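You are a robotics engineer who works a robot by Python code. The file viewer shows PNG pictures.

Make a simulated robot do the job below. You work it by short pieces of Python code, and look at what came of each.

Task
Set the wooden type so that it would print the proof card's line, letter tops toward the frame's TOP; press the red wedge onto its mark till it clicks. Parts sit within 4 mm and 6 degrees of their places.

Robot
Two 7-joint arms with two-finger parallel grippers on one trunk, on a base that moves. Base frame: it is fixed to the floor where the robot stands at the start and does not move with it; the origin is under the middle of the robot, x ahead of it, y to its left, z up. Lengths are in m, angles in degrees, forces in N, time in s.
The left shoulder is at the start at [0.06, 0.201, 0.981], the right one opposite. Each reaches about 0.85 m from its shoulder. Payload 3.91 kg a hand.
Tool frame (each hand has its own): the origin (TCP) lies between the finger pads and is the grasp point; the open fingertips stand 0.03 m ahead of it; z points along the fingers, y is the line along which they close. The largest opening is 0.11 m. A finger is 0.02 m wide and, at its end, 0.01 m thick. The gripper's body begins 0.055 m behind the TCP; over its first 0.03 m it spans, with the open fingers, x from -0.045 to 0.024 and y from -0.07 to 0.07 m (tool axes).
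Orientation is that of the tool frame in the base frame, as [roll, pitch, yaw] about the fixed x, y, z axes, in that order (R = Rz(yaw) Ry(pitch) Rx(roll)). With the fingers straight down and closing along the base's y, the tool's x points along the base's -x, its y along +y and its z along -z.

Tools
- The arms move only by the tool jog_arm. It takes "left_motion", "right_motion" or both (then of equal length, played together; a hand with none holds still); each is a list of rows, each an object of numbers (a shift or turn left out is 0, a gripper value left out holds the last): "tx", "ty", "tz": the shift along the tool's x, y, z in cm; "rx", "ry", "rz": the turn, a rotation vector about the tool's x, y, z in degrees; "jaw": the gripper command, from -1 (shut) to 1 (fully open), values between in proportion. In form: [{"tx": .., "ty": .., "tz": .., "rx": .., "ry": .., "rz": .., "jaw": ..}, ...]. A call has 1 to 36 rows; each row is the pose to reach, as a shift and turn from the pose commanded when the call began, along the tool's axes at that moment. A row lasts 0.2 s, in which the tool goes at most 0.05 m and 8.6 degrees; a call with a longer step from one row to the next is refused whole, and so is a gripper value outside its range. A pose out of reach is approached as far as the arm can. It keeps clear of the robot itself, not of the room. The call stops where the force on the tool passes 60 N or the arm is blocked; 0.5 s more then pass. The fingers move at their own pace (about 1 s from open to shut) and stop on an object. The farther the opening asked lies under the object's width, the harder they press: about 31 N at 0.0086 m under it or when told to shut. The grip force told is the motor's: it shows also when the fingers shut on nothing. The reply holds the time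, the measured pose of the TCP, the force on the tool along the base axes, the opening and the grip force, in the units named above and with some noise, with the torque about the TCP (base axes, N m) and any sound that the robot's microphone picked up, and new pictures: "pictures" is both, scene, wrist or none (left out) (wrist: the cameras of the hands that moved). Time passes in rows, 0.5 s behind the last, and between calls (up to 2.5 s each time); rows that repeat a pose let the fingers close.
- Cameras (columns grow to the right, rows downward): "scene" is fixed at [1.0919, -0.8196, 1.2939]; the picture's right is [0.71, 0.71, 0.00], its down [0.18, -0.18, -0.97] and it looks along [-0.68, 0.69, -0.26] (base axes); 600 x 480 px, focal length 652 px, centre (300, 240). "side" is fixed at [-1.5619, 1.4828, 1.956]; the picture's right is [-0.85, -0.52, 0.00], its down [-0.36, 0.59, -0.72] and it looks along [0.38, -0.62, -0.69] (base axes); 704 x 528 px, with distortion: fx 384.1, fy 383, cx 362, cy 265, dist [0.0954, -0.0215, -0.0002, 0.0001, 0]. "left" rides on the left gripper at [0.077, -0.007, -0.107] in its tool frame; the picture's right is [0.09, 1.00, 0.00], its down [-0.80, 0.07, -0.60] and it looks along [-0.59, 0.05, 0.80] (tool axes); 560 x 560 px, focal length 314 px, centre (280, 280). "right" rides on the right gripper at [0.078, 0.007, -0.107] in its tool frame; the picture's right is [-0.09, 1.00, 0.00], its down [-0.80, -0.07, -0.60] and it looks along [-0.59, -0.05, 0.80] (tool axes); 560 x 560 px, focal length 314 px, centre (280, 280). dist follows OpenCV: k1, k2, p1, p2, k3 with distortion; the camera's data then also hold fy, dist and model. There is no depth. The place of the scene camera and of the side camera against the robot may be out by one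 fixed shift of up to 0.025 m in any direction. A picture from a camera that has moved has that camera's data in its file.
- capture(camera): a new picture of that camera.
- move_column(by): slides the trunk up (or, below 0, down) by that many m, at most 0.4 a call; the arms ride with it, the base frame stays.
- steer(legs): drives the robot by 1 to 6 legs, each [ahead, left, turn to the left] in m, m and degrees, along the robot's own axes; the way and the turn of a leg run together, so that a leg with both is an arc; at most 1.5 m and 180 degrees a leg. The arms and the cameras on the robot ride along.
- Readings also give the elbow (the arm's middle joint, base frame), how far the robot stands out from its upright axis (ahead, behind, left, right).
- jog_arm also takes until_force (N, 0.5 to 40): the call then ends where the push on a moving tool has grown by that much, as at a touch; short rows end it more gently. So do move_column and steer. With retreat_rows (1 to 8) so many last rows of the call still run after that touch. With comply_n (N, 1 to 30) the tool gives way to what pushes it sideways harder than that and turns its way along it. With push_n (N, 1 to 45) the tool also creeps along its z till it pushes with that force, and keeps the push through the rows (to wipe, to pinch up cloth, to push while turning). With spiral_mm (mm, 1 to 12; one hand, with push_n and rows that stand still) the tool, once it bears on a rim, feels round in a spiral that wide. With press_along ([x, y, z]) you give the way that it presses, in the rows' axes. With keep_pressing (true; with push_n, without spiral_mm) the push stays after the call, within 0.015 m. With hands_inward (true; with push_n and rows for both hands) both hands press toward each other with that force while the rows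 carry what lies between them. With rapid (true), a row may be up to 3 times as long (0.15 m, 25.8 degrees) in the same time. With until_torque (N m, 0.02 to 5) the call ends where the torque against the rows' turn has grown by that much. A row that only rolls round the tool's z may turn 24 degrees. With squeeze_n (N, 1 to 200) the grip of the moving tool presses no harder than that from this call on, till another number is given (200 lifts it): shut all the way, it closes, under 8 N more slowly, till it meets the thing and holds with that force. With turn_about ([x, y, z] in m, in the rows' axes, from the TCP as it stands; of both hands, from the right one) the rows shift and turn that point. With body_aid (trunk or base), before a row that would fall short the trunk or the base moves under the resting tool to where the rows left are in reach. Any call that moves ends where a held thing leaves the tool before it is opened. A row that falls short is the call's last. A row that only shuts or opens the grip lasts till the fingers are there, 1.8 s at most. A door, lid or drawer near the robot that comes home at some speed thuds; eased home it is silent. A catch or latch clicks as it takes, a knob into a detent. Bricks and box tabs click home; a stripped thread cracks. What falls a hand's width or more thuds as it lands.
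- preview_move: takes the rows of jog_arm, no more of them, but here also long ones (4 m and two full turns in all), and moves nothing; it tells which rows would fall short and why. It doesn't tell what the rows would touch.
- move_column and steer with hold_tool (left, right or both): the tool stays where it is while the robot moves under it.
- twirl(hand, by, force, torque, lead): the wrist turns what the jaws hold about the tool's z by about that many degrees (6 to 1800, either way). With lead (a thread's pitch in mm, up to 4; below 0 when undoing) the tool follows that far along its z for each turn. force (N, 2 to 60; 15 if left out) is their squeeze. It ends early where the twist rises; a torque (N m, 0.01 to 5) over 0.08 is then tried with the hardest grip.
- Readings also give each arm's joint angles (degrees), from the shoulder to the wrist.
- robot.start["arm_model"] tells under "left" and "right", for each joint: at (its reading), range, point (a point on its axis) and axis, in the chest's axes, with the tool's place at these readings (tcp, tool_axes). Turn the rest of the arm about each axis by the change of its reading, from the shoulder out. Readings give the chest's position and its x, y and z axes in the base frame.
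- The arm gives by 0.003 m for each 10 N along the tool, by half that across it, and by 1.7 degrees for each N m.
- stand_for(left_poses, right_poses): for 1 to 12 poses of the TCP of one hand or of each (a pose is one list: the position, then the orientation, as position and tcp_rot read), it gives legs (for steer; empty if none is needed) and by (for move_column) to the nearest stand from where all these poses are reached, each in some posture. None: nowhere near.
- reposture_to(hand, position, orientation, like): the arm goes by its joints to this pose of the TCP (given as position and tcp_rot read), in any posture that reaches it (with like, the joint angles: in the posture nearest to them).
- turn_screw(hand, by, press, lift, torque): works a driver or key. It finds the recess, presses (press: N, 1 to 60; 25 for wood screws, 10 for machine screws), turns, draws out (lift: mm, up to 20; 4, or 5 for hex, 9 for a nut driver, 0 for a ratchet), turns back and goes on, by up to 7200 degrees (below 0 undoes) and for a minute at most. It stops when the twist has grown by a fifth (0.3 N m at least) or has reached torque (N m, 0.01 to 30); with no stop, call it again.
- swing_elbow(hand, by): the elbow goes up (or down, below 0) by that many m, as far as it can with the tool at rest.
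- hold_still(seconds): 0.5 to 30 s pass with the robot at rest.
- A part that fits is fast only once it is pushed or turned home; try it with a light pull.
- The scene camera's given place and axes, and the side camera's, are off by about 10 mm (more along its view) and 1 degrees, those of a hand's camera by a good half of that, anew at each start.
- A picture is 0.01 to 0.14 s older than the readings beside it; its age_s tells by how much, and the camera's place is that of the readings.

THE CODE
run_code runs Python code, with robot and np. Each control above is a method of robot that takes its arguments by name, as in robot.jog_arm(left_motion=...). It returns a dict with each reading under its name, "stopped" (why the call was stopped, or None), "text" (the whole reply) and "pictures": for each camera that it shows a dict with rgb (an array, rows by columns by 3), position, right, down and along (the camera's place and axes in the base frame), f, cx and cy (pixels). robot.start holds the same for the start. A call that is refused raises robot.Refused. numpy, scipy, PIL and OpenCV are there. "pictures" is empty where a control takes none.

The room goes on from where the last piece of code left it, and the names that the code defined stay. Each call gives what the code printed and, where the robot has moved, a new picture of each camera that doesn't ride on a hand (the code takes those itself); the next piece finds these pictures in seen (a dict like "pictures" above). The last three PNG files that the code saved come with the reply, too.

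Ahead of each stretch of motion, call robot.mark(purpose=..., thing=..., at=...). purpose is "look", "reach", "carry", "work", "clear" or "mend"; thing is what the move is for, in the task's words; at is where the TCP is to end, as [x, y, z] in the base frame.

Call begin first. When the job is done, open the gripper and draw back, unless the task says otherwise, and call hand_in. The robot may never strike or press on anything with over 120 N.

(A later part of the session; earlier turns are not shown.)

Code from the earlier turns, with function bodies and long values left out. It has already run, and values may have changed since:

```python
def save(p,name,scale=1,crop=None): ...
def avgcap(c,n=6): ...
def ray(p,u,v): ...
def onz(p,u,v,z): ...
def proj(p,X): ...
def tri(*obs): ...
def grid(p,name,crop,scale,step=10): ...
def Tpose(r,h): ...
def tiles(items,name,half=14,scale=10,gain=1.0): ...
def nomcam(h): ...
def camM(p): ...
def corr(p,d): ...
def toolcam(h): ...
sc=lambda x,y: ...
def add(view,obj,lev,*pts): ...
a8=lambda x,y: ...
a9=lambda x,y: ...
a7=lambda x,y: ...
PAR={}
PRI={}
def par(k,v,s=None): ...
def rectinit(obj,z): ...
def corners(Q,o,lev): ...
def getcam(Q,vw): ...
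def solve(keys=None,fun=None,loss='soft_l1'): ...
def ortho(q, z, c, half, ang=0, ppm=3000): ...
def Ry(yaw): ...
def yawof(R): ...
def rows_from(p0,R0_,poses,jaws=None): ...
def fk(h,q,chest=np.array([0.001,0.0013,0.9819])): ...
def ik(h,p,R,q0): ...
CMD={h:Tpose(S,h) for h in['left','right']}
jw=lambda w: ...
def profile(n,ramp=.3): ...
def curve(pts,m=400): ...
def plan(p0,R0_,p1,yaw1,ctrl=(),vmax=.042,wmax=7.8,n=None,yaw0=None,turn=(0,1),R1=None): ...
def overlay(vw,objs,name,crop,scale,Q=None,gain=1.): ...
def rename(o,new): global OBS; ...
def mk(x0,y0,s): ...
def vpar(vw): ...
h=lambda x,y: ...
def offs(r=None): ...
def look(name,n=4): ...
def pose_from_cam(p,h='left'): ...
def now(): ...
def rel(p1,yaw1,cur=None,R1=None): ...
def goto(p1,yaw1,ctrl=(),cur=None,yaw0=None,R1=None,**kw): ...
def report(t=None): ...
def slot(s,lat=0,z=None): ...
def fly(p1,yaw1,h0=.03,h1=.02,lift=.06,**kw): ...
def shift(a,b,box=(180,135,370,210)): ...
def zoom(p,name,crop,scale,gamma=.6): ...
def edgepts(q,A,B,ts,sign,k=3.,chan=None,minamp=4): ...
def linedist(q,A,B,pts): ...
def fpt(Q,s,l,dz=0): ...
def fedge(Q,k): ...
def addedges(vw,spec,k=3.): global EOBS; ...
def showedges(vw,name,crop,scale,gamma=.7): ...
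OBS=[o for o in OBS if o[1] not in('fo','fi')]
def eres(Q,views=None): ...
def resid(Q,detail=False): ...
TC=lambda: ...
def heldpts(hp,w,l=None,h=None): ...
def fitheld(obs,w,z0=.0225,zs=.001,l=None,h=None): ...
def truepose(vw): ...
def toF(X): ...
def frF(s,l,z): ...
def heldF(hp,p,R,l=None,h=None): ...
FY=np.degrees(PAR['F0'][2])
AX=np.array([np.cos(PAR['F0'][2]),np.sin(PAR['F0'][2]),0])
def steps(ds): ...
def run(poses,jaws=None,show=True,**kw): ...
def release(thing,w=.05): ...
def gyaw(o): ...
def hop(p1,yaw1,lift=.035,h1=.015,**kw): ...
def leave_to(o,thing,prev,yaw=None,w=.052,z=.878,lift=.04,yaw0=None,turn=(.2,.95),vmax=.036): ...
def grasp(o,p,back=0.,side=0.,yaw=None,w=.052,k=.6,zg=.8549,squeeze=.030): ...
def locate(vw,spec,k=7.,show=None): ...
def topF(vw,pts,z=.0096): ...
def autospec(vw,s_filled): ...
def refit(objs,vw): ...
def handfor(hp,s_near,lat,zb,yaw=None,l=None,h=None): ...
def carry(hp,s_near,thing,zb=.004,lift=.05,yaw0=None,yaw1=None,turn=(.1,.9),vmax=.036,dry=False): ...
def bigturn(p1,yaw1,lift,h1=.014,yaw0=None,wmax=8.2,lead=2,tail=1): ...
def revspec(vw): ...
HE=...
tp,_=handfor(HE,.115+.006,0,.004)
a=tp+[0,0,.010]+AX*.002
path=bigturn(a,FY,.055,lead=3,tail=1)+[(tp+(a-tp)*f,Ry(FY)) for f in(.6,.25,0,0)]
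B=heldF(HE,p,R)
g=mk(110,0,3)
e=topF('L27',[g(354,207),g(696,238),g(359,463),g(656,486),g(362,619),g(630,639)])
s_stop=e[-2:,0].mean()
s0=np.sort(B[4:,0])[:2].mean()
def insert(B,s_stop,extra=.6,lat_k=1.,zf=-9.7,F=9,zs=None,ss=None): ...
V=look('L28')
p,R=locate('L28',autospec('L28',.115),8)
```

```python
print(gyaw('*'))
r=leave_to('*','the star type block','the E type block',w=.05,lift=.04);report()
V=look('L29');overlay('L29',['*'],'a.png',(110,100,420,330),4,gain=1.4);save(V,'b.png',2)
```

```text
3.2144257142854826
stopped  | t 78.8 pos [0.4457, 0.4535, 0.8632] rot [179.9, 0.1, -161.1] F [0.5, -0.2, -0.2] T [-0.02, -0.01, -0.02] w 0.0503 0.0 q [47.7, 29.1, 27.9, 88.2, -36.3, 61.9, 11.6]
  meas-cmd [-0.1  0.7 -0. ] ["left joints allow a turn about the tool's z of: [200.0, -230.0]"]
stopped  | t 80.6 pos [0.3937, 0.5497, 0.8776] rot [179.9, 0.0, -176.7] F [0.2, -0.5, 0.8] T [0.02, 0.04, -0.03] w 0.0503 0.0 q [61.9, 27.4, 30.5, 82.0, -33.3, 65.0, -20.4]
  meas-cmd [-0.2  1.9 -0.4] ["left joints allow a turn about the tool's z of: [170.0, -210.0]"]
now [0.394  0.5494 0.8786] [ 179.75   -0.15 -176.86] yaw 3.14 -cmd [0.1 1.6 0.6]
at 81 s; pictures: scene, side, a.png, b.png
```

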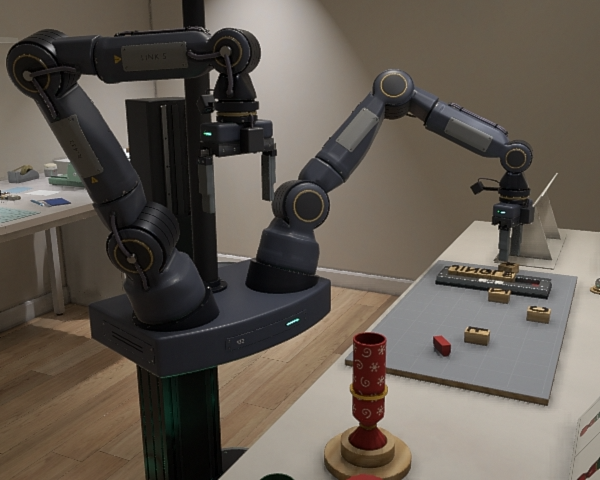

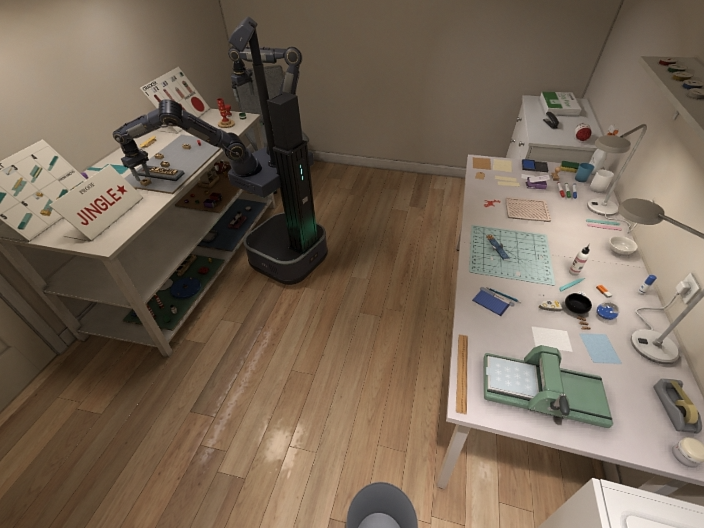

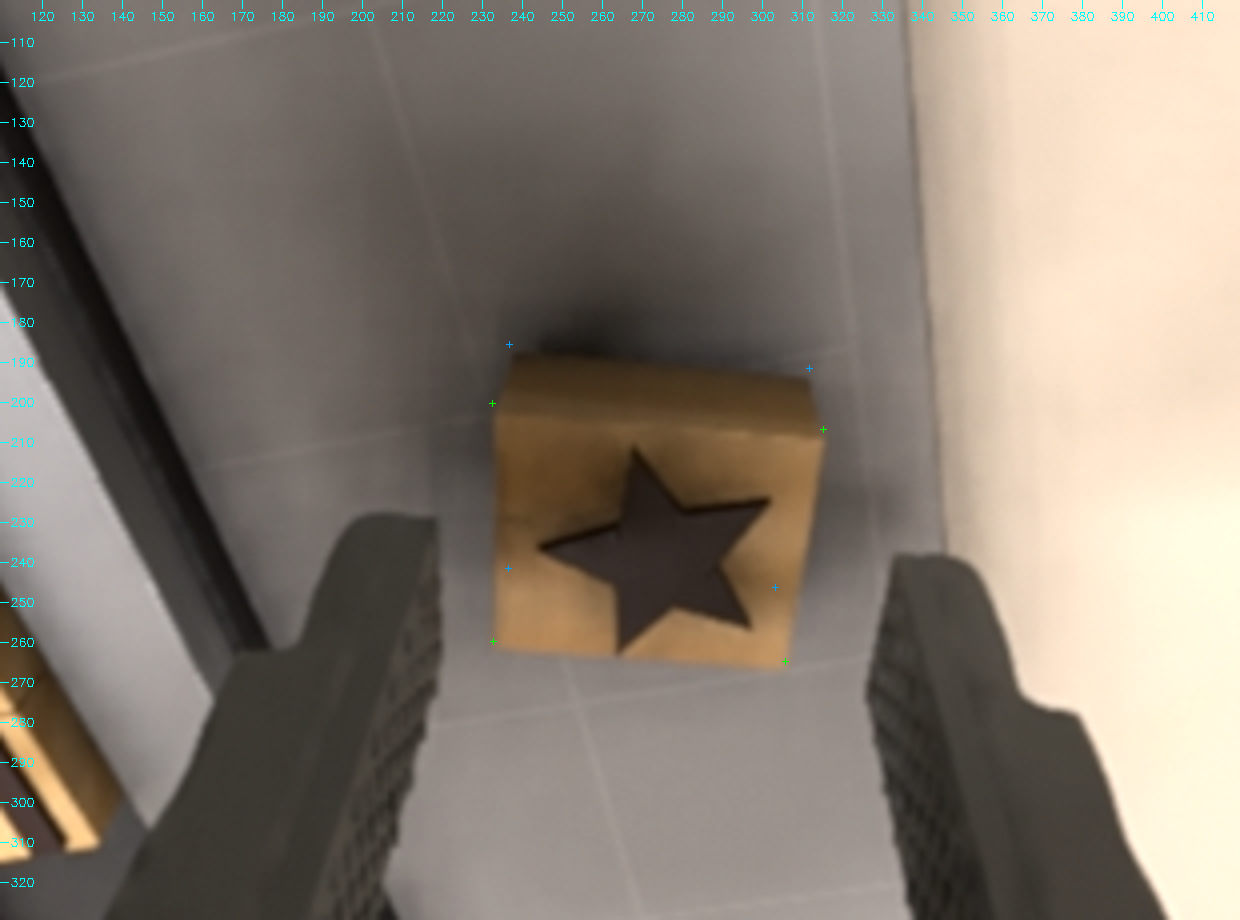

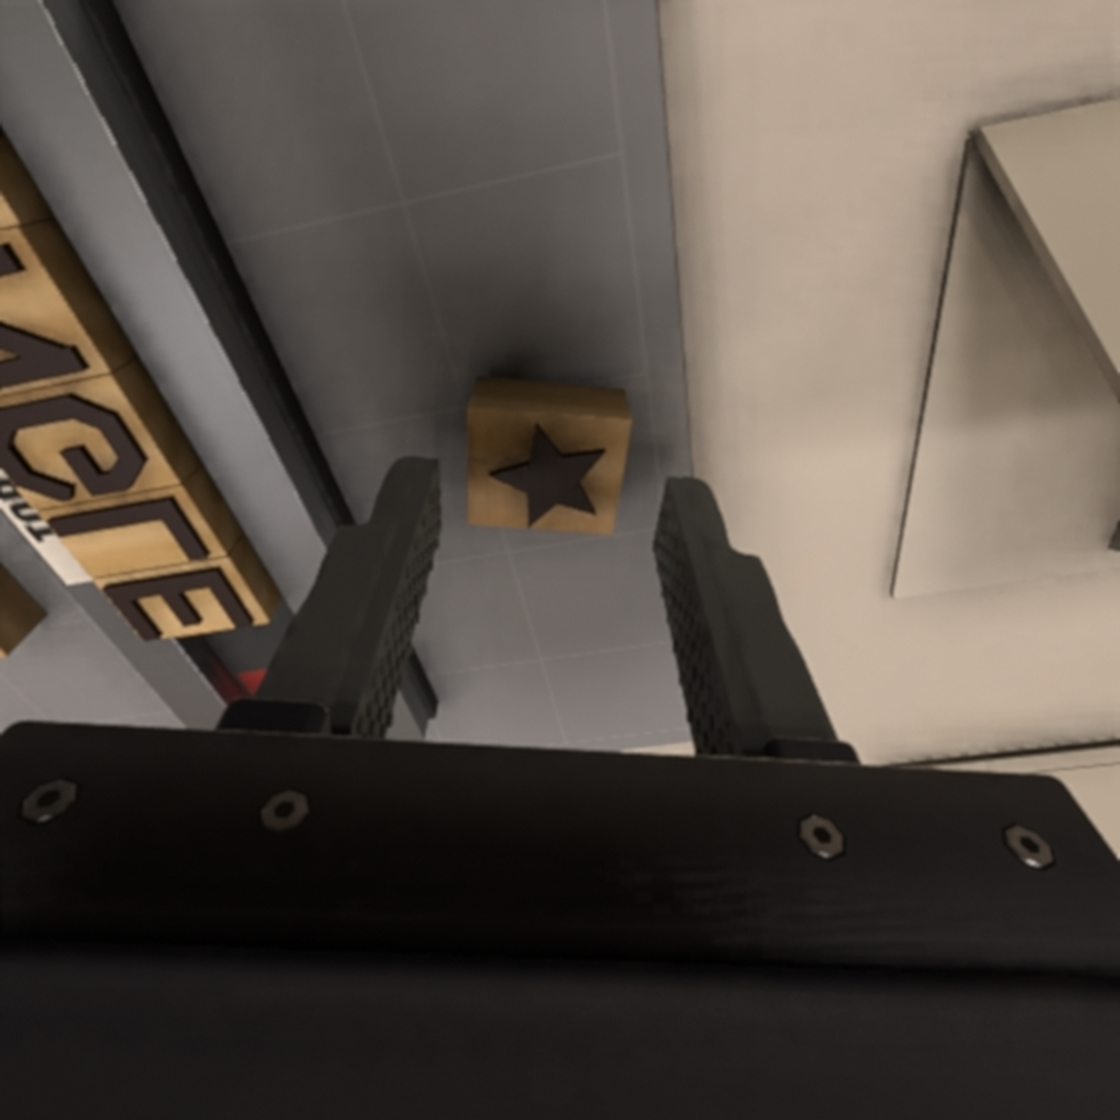

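```python
g=mk(110,100,4)
add('L29','*','t',g(495,413),g(825,438),g(787,670),g(495,649));add('L29','*','b',g(512,353),g(809,379))
p,R=refit(['*'],'L29')
r=grasp('*',p,w=.05,k=.5,zg=.8549)
V=look('L30');zoom(V,'a.png',(200,190,350,300),8)
```

```text
{'*': array([ 0.3939,  0.5478, 93.1919,  0.034 ])} []
true [0.393  0.549  0.8781] true-cmd [-0.9  1.2  0.1] yaw 3.14
stopped  | t 82.6 pos [0.3952, 0.5472, 0.8528] rot [179.9, -0.1, -176.7] F [0.4, 0.2, 0.6] T [0.01, 0.02, 0.01] w 0.0389 27.7 q [61.5, 29.5, 29.3, 83.3, -34.6, 61.9, -19.2]
  meas-cmd [ 0.8  0.  -2. ] ["left joints allow a turn about the tool's z of: [170.0, -250.0]"]
read-tgt [ 1.3 -0.6 -2.1]
now [0.3945 0.5471 0.8532] [ 179.83   -0.13 -176.8 ] yaw 3.2 -cmd [ 0.1 -0.  -1.6] ('-tgt', array([ 0.6, -0.7, -1.7]))
at 83 s; pictures: scene, side, a.png
```

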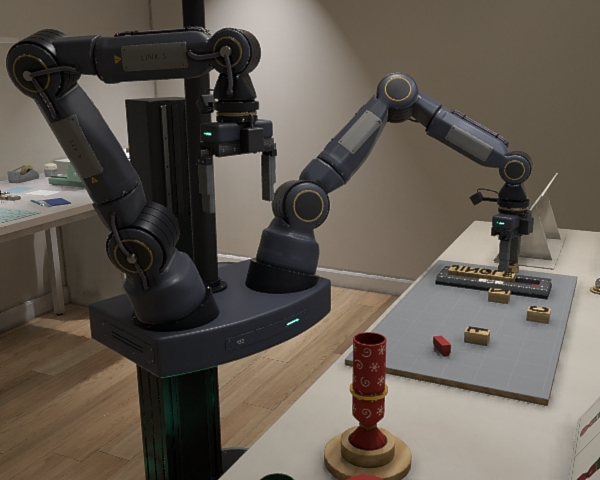

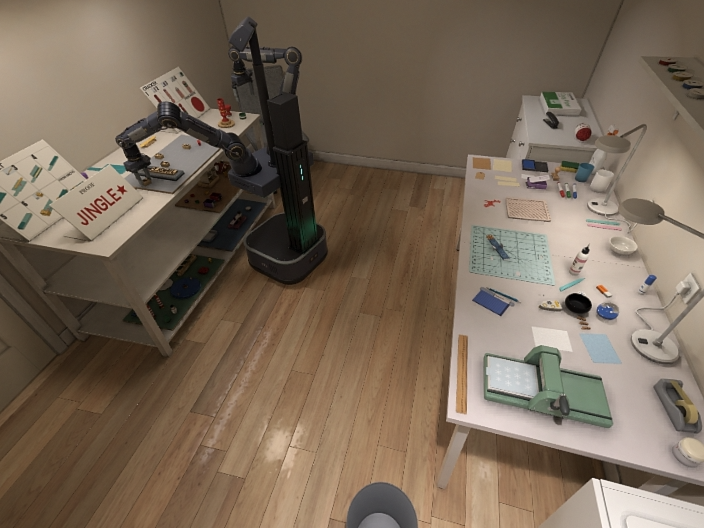

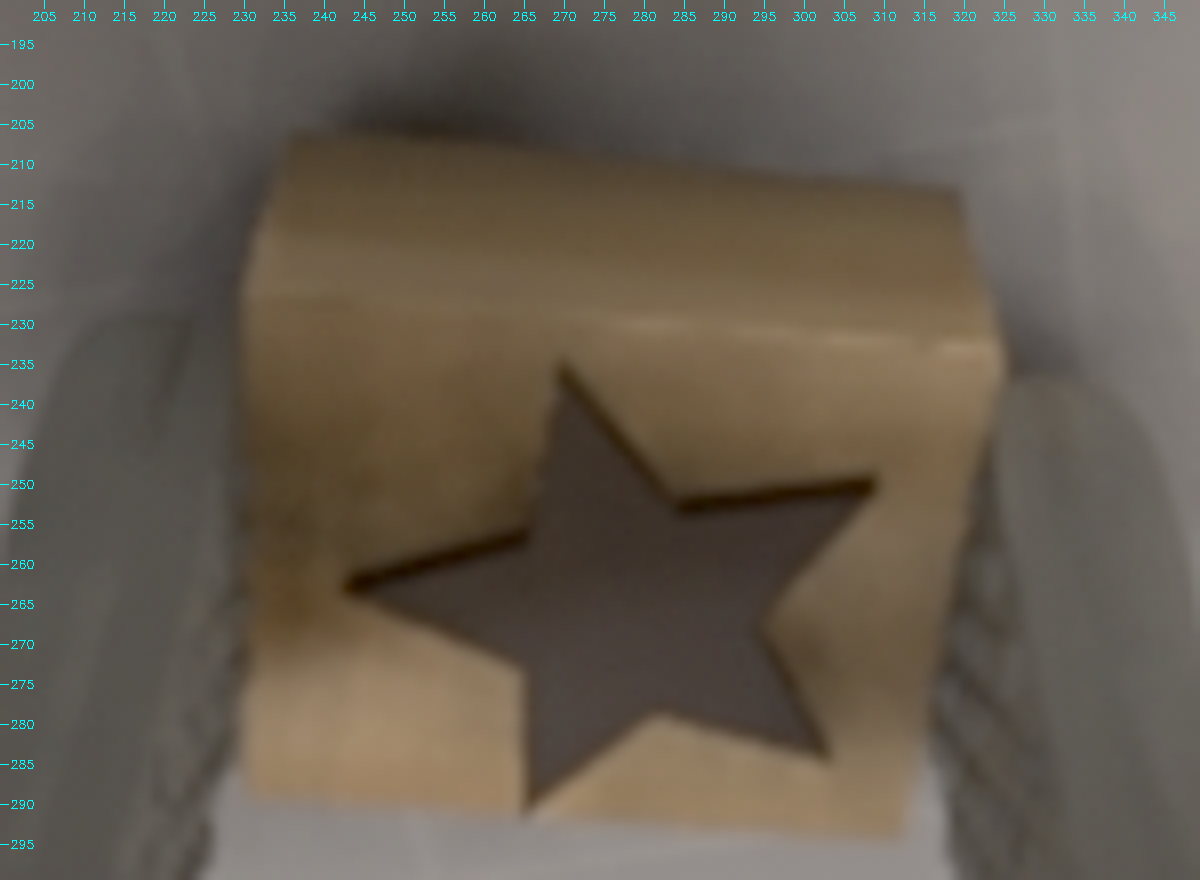

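```python
HS=fitheld({0:(229.6,225.7),1:(325,233),2:(312.3,294.8),3:(230,289.2),4:(235.6,205.7),5:(319.3,213.2)},PAR['*'][3],z0=.0208)
pp=carry(HS,.139+.006,'the star type block',lift=.055,vmax=.03,dry=True);print(np.array([np.r_[toF(p_)*1000,yawof(R_)] for p_,R_ in pp]).round(1))
tp=carry(HS,.139+.006,'the star type block',lift=.055,vmax=.03)
V=look('L31');save(V,'b.png',2)
p,R=locate('L31',autospec('L31',.139),8);B=heldF(HS,p,R);showedges('L31','a.png',(110,0,450,380),3)
```

```text
held mm [-0.44 -0.09 21.02] deg [0.06 0.03 0.21] w 33.98 res [ 0.2 -0.2 -0.3  0.1  0.   0.1  0.1 -0.  -0.5  0.2  0.5 -0.1]
[[111.7 105.   29.5   3.2]
 [112.  104.5  49.4   4.3]
 [118.1  92.2  72.4   7.7]
 [130.5  67.   76.8  11.2]
 [143.1  41.5  74.4  14.6]
 [155.3  16.8  68.5  18. ]
 [162.9   1.4  59.1  19.1]
 [163.6   0.1  53.6  19.1]
 [162.8   0.1  50.   19.1]
 [162.1   0.1  46.9  19.1]
 [161.6   0.1  44.6  19.1]
 [161.6   0.1  44.6  19.1]]
stopped  | t 85.1 pos [0.4749, 0.4646, 0.8747] rot [-179.8, 0.1, -161.0] F [0.0, -0.8, -0.8] T [0.02, -0.04, 0.02] w 0.0389 26.5 q [45.1, 32.8, 27.8, 79.3, -36.2, 67.0, 10.1]
  meas-cmd [-1.   0.2 -1. ] ["left joints allow a turn about the tool's z of: [200.0, -220.0]"]
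now [0.4764 0.466  0.8758] [-179.88    0.08 -161.18] yaw 18.82 -cmd [0.6 1.5 0.1] ('-tgt', array([0.6, 1.5, 0.1]))
L31 n 50 rms 0.15 true-cam mm [ 0.3 -0.9 -0.2] true-cmd [ 0.9  0.7 -0.1] yaw 18.84
bottom: near s [145.9 146.3] far s [179.9 180.3] lat [-19.5  20.3  20.  -19.8] mid 0.27 z [4.  3.8 3.9 4. ]
at 85 s; pictures: scene, side, b.png, a.png
```

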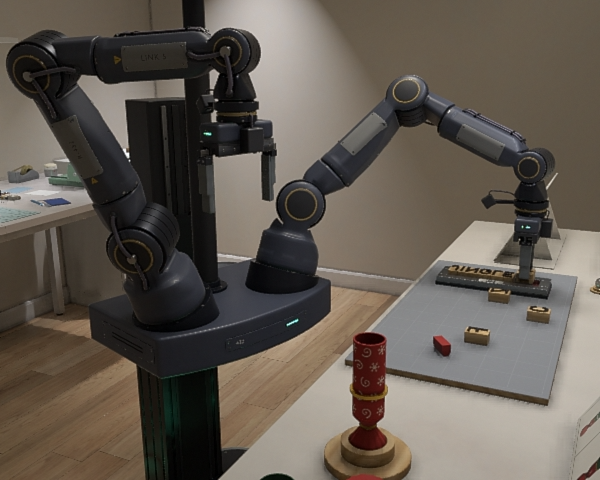

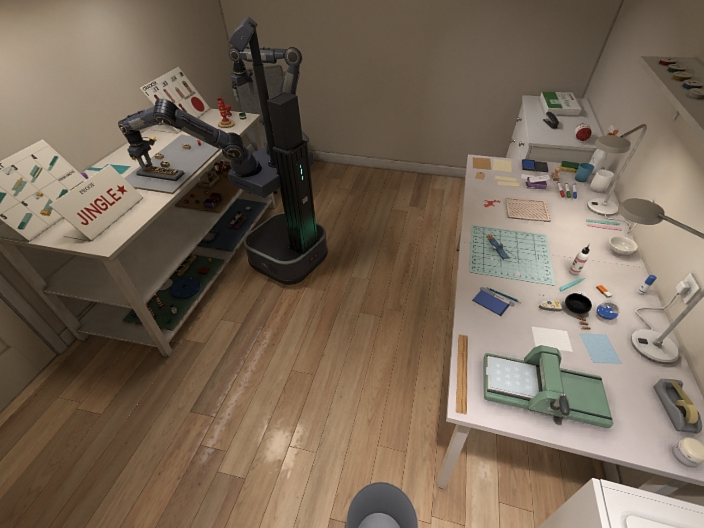

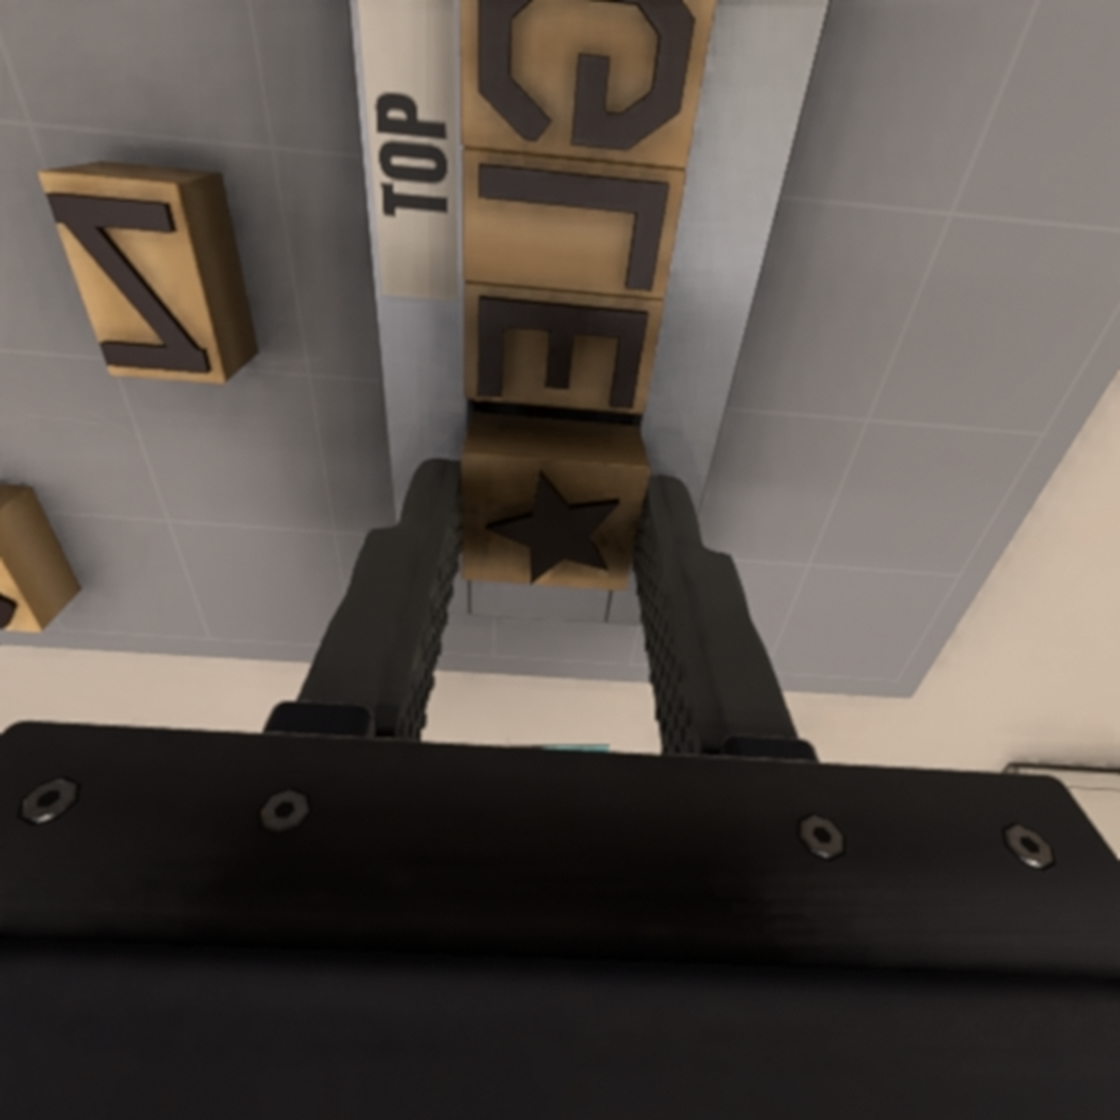

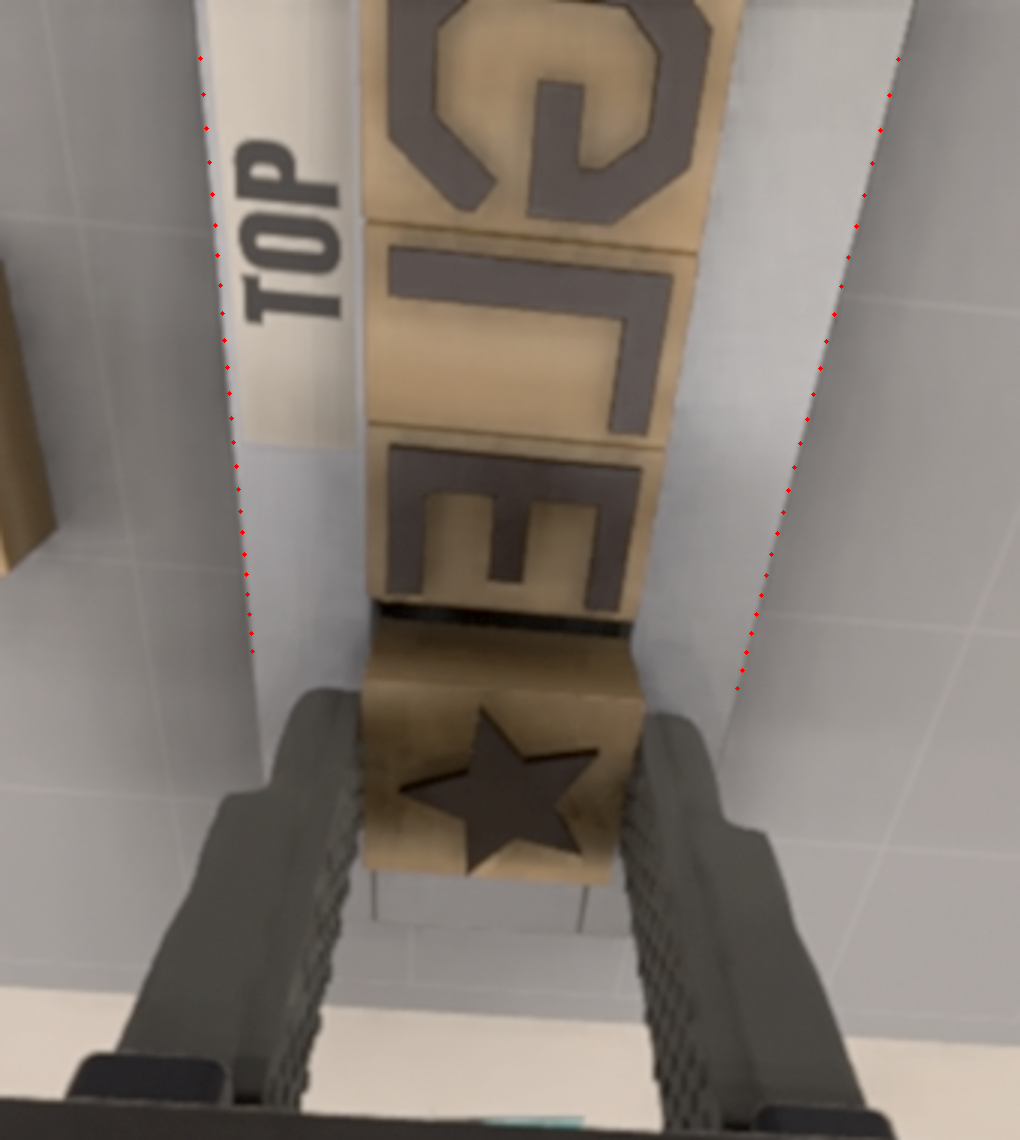

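```python
g=mk(110,0,3)
e=topF('L31',[g(366,219),g(698,253),g(367,423),g(667,449),g(370,599),g(637,621)]);print(e)
print('outer',topF('L31',[g(375,920),g(581,932)],0))
s_stop=e[-2:,0].mean();s0=np.sort(B[4:,0])[:2].mean();print('gap',s0-s_stop)
assert 3<s0-s_stop<10
r=insert(B,s_stop,extra=.7,lat_k=.4,zf=-9.7)
V=look('L32');p,R=locate('L32',autospec('L32',.139),8);heldF(HS,p,R);showedges('L32','a.png',(110,0,450,380),3)
```

```text
[[ 93.5 -20. ]
 [ 93.7  19.4]
 [116.  -20.1]
 [116.   19.7]
 [140.3 -19.8]
 [140.5  19.7]]
outer [[212.1 -20.5]
 [211.9  21. ]]
gap 5.701299293879401
stopped  | t 87.3 pos [0.4695, 0.4626, 0.8618] rot [-179.8, 0.4, -161.0] F [2.9, 0.1, 2.9] T [0.0, 0.0, 0.06] w 0.0389 27.1 q [45.6, 32.7, 27.2, 81.8, -36.5, 64.4, 10.8]
  meas-cmd [-0.3  0.4  0.2] ["left joints allow a turn about the tool's z of: [200.0, -220.0]"]
L32 n 45 rms 0.13 true-cam mm [-0.4  1.1  1.2] true-cmd [0.4 0.2 0.9] yaw 19.01
bottom: near s [139.1 139.3] far s [173.  173.3] lat [-20.   19.8  19.6 -20.2] mid -0.18 z [-9.1 -9.3 -9.2 -9. ]
at 87 s; pictures: scene, side, a.png
```

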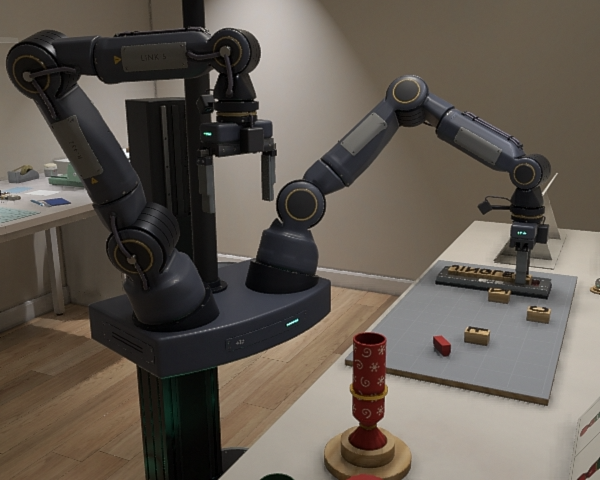

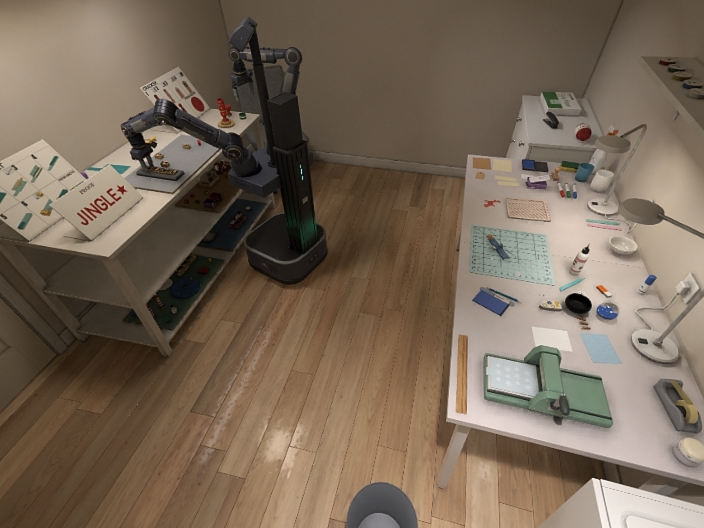

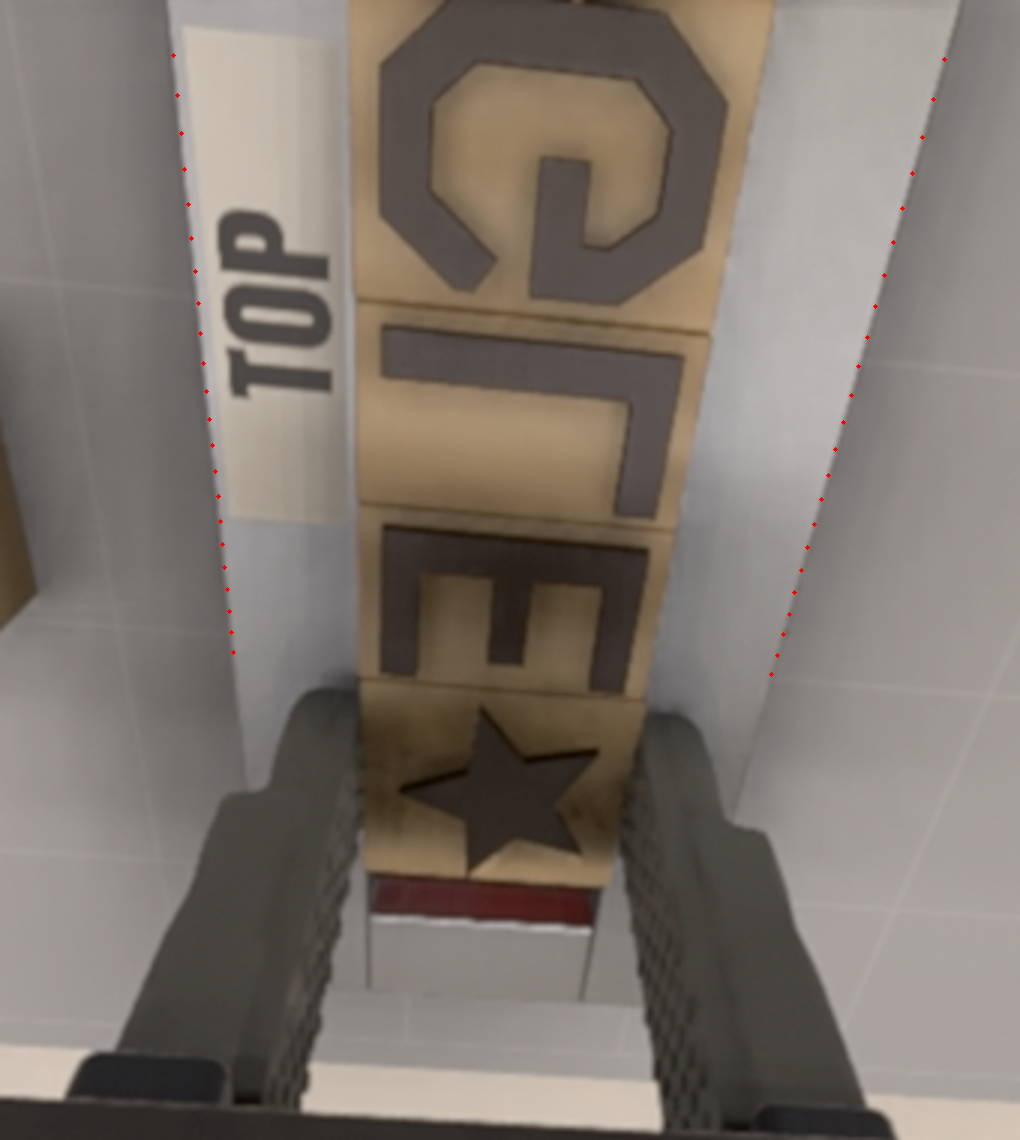

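```python
g=mk(110,0,3)
print('star',topF('L32',[g(361,677),g(645,700),g(366,872),g(606,888)]),'wall',topF('L32',[g(371,915),g(591,926)],0))
gg=lambda x,y:(308+(x-660)/20-.5,264+y/20-.5);hh=lambda x,y:(425+x/20-.5,328+y/20-.5)
qR=getcam(PAR,'R0');qS=getcam(PAR,'S0')
Wc=np.array([tri((qR,*a),(qS,*b))[0] for a,b in[(gg(1055,220),hh(165,165)),(gg(1232,300),hh(335,145)),(gg(950,668),hh(522,330)),(gg(780,588),hh(340,358))]]);print(Wc)
d=(Wc[0]+Wc[1]-Wc[2]-Wc[3])/2
par('W',[*Wc.mean(0)[:2],np.arctan2(d[1],d[0]),.0156,np.linalg.norm(d)]);par('wh',Wc[:,2].mean()-PAR['zm'][0]);print(PAR['W'],PAR['wh'])
_corners=corners
def corners(Q,o,lev):
    if o!='W':return _corners(Q,o,lev)
    q=Q[o];a=np.array([np.cos(q[2]),np.sin(q[2]),0]);b=np.array([-a[1],a[0],0]);c=np.array([q[0],q[1],Q['zm'][0]+(Q['wh'][0] if lev=='t' else 0)])
    return np.array([c+a*q[4]/2*i+b*q[3]/2*j for i,j in[(1,1),(1,-1),(-1,-1),(-1,1)]])
add('R0','W','t',gg(1055,220),gg(1232,300),gg(950,668),gg(780,588));add('S0','W','t',hh(165,165),hh(335,145),hh(522,330),hh(340,358))
yW=np.degrees(PAR['W'][2])-90;print(yW)
r=leave_to('W','the red wedge','the star type block',yaw=yW,w=.052,lift=.05,z=.879,vmax=.04);report()
V=look('L33');overlay('L33',['W'],'a.png',(190,160,370,300),7,gain=1.8);save(V,'b.png',2)
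```

```text
star [[139.3 -20. ]
 [139.5  20. ]
 [174.4 -19.6]
 [174.3  19.6]] wall [[192.3 -20. ]
 [191.5  20.1]]
[[0.5002 0.0826 0.8333]
 [0.5086 0.0957 0.8334]
 [0.5413 0.0743 0.8336]
 [0.5326 0.0612 0.8329]]
[0.5207 0.0784 2.5593 0.0156 0.039 ] [0.0204]
56.636634920516315
stopped  | t 88.1 pos [0.4692, 0.4614, 0.8618] rot [179.8, 0.0, -160.9] F [-1.2, -0.4, 1.4] T [-0.09, -0.01, -0.02] w 0.05 0.0 q [45.3, 32.8, 27.0, 81.9, -36.8, 64.6, 11.1]
  meas-cmd [-0.6 -0.8  0.2] ["left joints allow a turn about the tool's z of: [200.0, -220.0]"]
stopped  | t 91.6 pos [0.5188, 0.08, 0.8793] rot [-180.0, 0.0, -123.4] F [0.3, -0.2, -0.1] T [0.01, 0.01, -0.04] w 0.052 0.0 q [-3.6, 45.6, 22.8, 83.9, -38.5, 66.4, 97.7]
  meas-cmd [-1.9  1.6  0.3] ["left joints allow a turn about the tool's z of: [280.0, -130.0]"]
now [0.5202 0.0797 0.8772] [-179.92   -0.01 -123.52] yaw 56.48 -cmd [-0.5  1.2 -1.8]
at 92 s; pictures: scene, side, a.png, b.png
```

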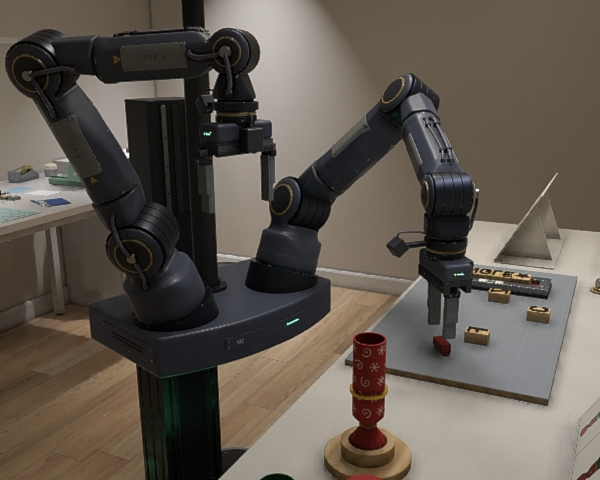

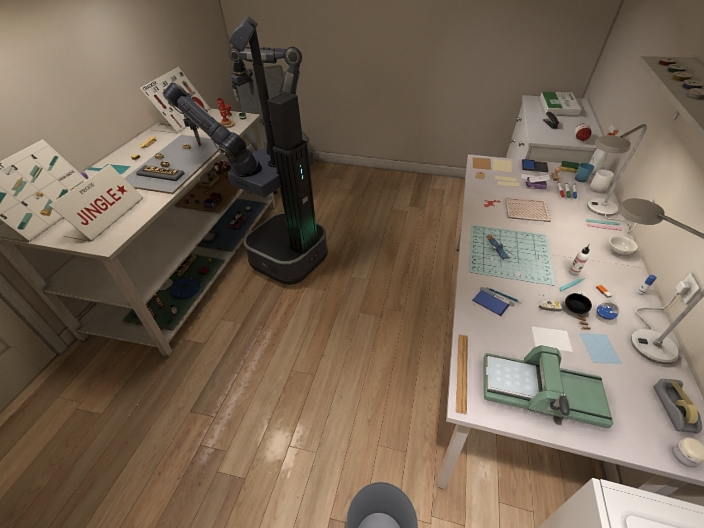

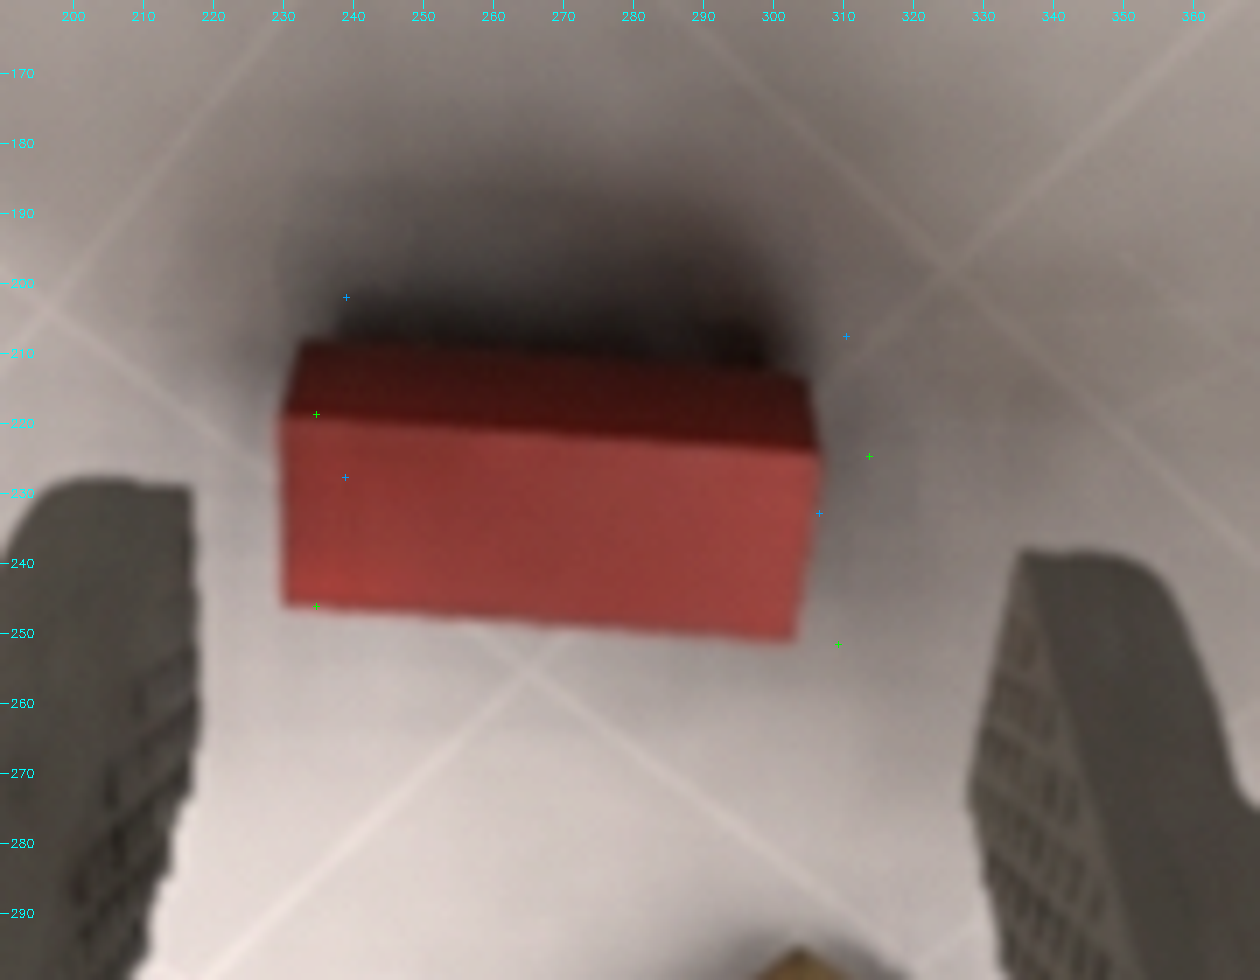

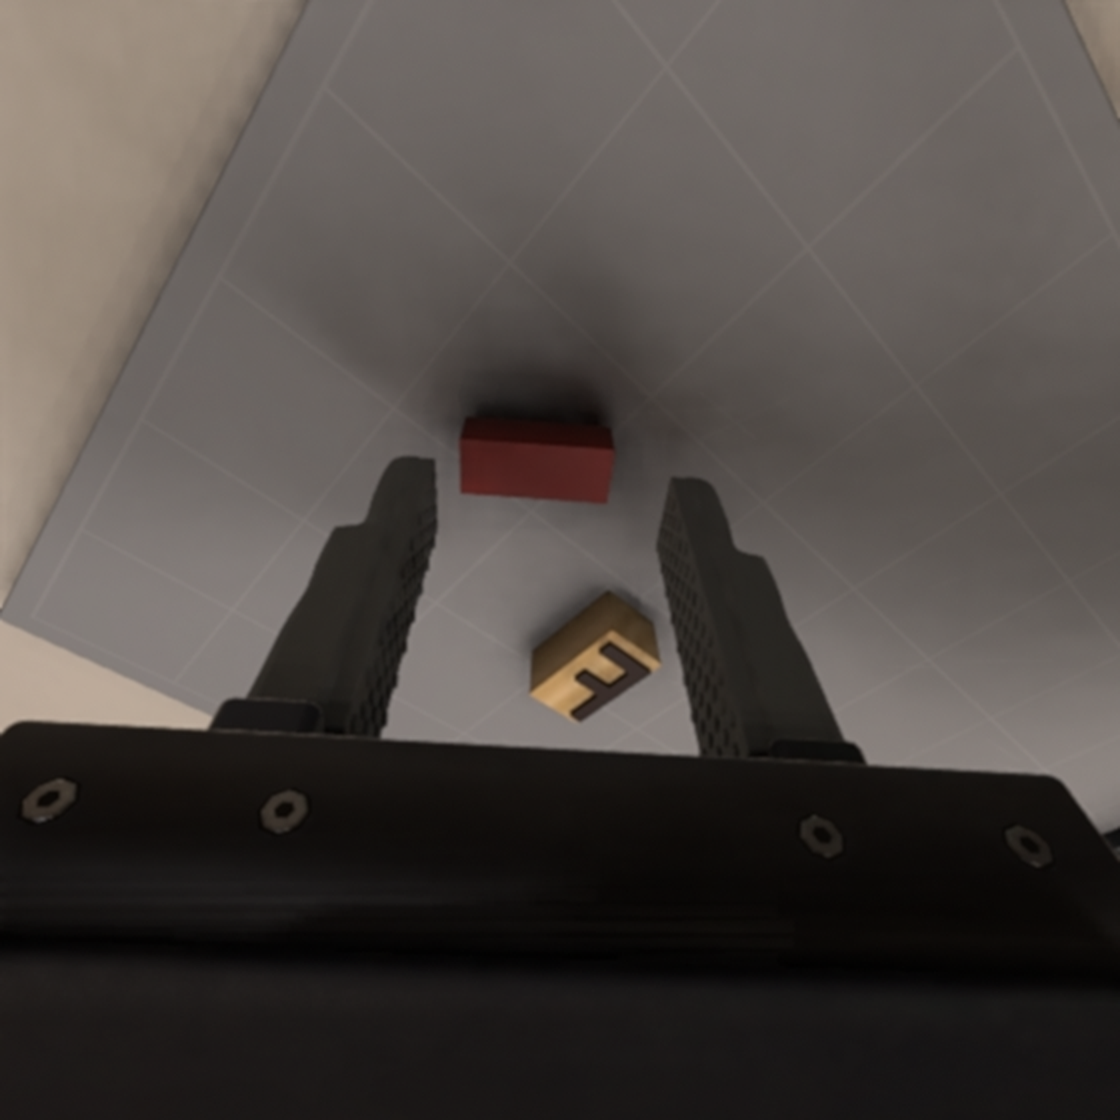

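```python
g=mk(190,160,7)
add('L33','W','t',g(278,413),g(823,454),g(795,644),g(282,605))
add('L2','W','t',(214.7,275.5),(231.8,283.8));add('L3','W','t',(212.5,286),(231.3,296.2))
add('L33','F','t',(304.5,314.5),(330,331.5),(265,346.5));add('L33','F','b',(304.5,294.5),(265.3,326))
add('L33','mat','t',(0.5,304.5))
OBS=[o for o in OBS if not(o[0]=='L33' and o[1]=='mat')]
PRI['vL33']=(np.zeros(6),np.array([.0012]*3+[.0015]*3))
solve(['W','wh','vL33']);print(PAR['W'],PAR['wh'],np.degrees(PAR['W'][2]),[d for d in resid(PAR,True) if d[1]=='W' or d[0]=='L33'])
p,R=truepose('L33');print(p,(p-CMD['left'][0])*1000,yawof(R))
q=getcam(PAR,'L33');Wt=np.array([onz(q,u,v,PAR['zm'][0]+PAR['wh'][0]) for vw,o,l,u,v in OBS if vw=='L33' and o=='W']);print(Wt.mean(0),((Wt-p)@R*1000).round(1))
PAR['W'][:2]=Wt.mean(0)[:2]
yW=np.degrees(PAR['W'][2])-90
r=grasp('W',p,back=.0033,yaw=yW,w=.052,k=.5,zg=PAR['zm'][0]+PAR['wh'][0]+.0225,squeeze=.026)
V=look('L34');zoom(V,'a.png',(200,190,350,300),8,gamma=.5)
```

```text
[0.5213 0.0794 2.5377 0.0135 0.0387] [0.0199] 145.39763606660995 [('R0', 'W', 't', array([1.7, 0.6])), ('R0', 'W', 't', array([0.3, 0.3])), ('R0', 'W', 't', array([-0.3, -0.5])), ('R0', 'W', 't', array([0.9, 0.1])), ('S0', 'W', 't', array([1.2, 0.2])), ('S0', 'W', 't', array([0.1, 0.5])), ('S0', 'W', 't', array([-0.3,  0.5])), ('S0', 'W', 't', array([ 1.2, -0.2])), ('L33', 'W', 't', array([0.4, 1.8])), ('L33', 'W', 't', array([0.2, 3.4])), ('L33', 'W', 't', array([ 0.1, -0.9])), ('L33', 'W', 't', array([-0.5, -2.1])), ('L2', 'W', 't', array([-3.3, -2.3])), ('L2', 'W', 't', array([0.3, 1.7])), ('L3', 'W', 't', array([-3.1, -2.5])), ('L3', 'W', 't', array([1. , 0.7])), ('L33', 'F', 't', array([ 1.4, -0.2])), ('L33', 'F', 't', array([0.9, 0.2])), ('L33', 'F', 't', array([-1.1,  0.2])), ('L33',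 'F', 'b', array([-0.6, -0.5])), ('L33', 'F', 'b', array([-0.3, -0.3]))]
[0.5179 0.0815 0.8774] [-2.7275  3.0423 -1.5571] 56.47796480229641
[0.5212 0.0791 0.8328] [[  7.9 -23.3  44.7]
 [  8.1  15.3  44.7]
 [ -7.7  15.4  44.7]
 [ -7.7 -23.1  44.7]]
stopped  | t 94.1 pos [0.524, 0.0798, 0.8546] rot [179.7, -0.1, -124.4] F [-1.0, 0.2, 1.5] T [0.0, 0.09, 0.03] w 0.0383 31.3 q [-2.6, 48.5, 23.0, 83.2, -40.3, 65.0, 97.1]
  meas-cmd [-0.4 -0.5 -1.4] ["left joints allow a turn about the tool's z of: [280.0, -130.0]"]
read-tgt [ 1.  -2.1 -0.7]
now [0.5252 0.0794 0.8544] [ 179.79   -0.16 -124.53] yaw 55.46 -cmd [ 0.8 -1.  -1.6] ('-tgt', array([ 2.1, -2.5, -0.9]))
at 94 s; pictures: scene, side, a.png
```

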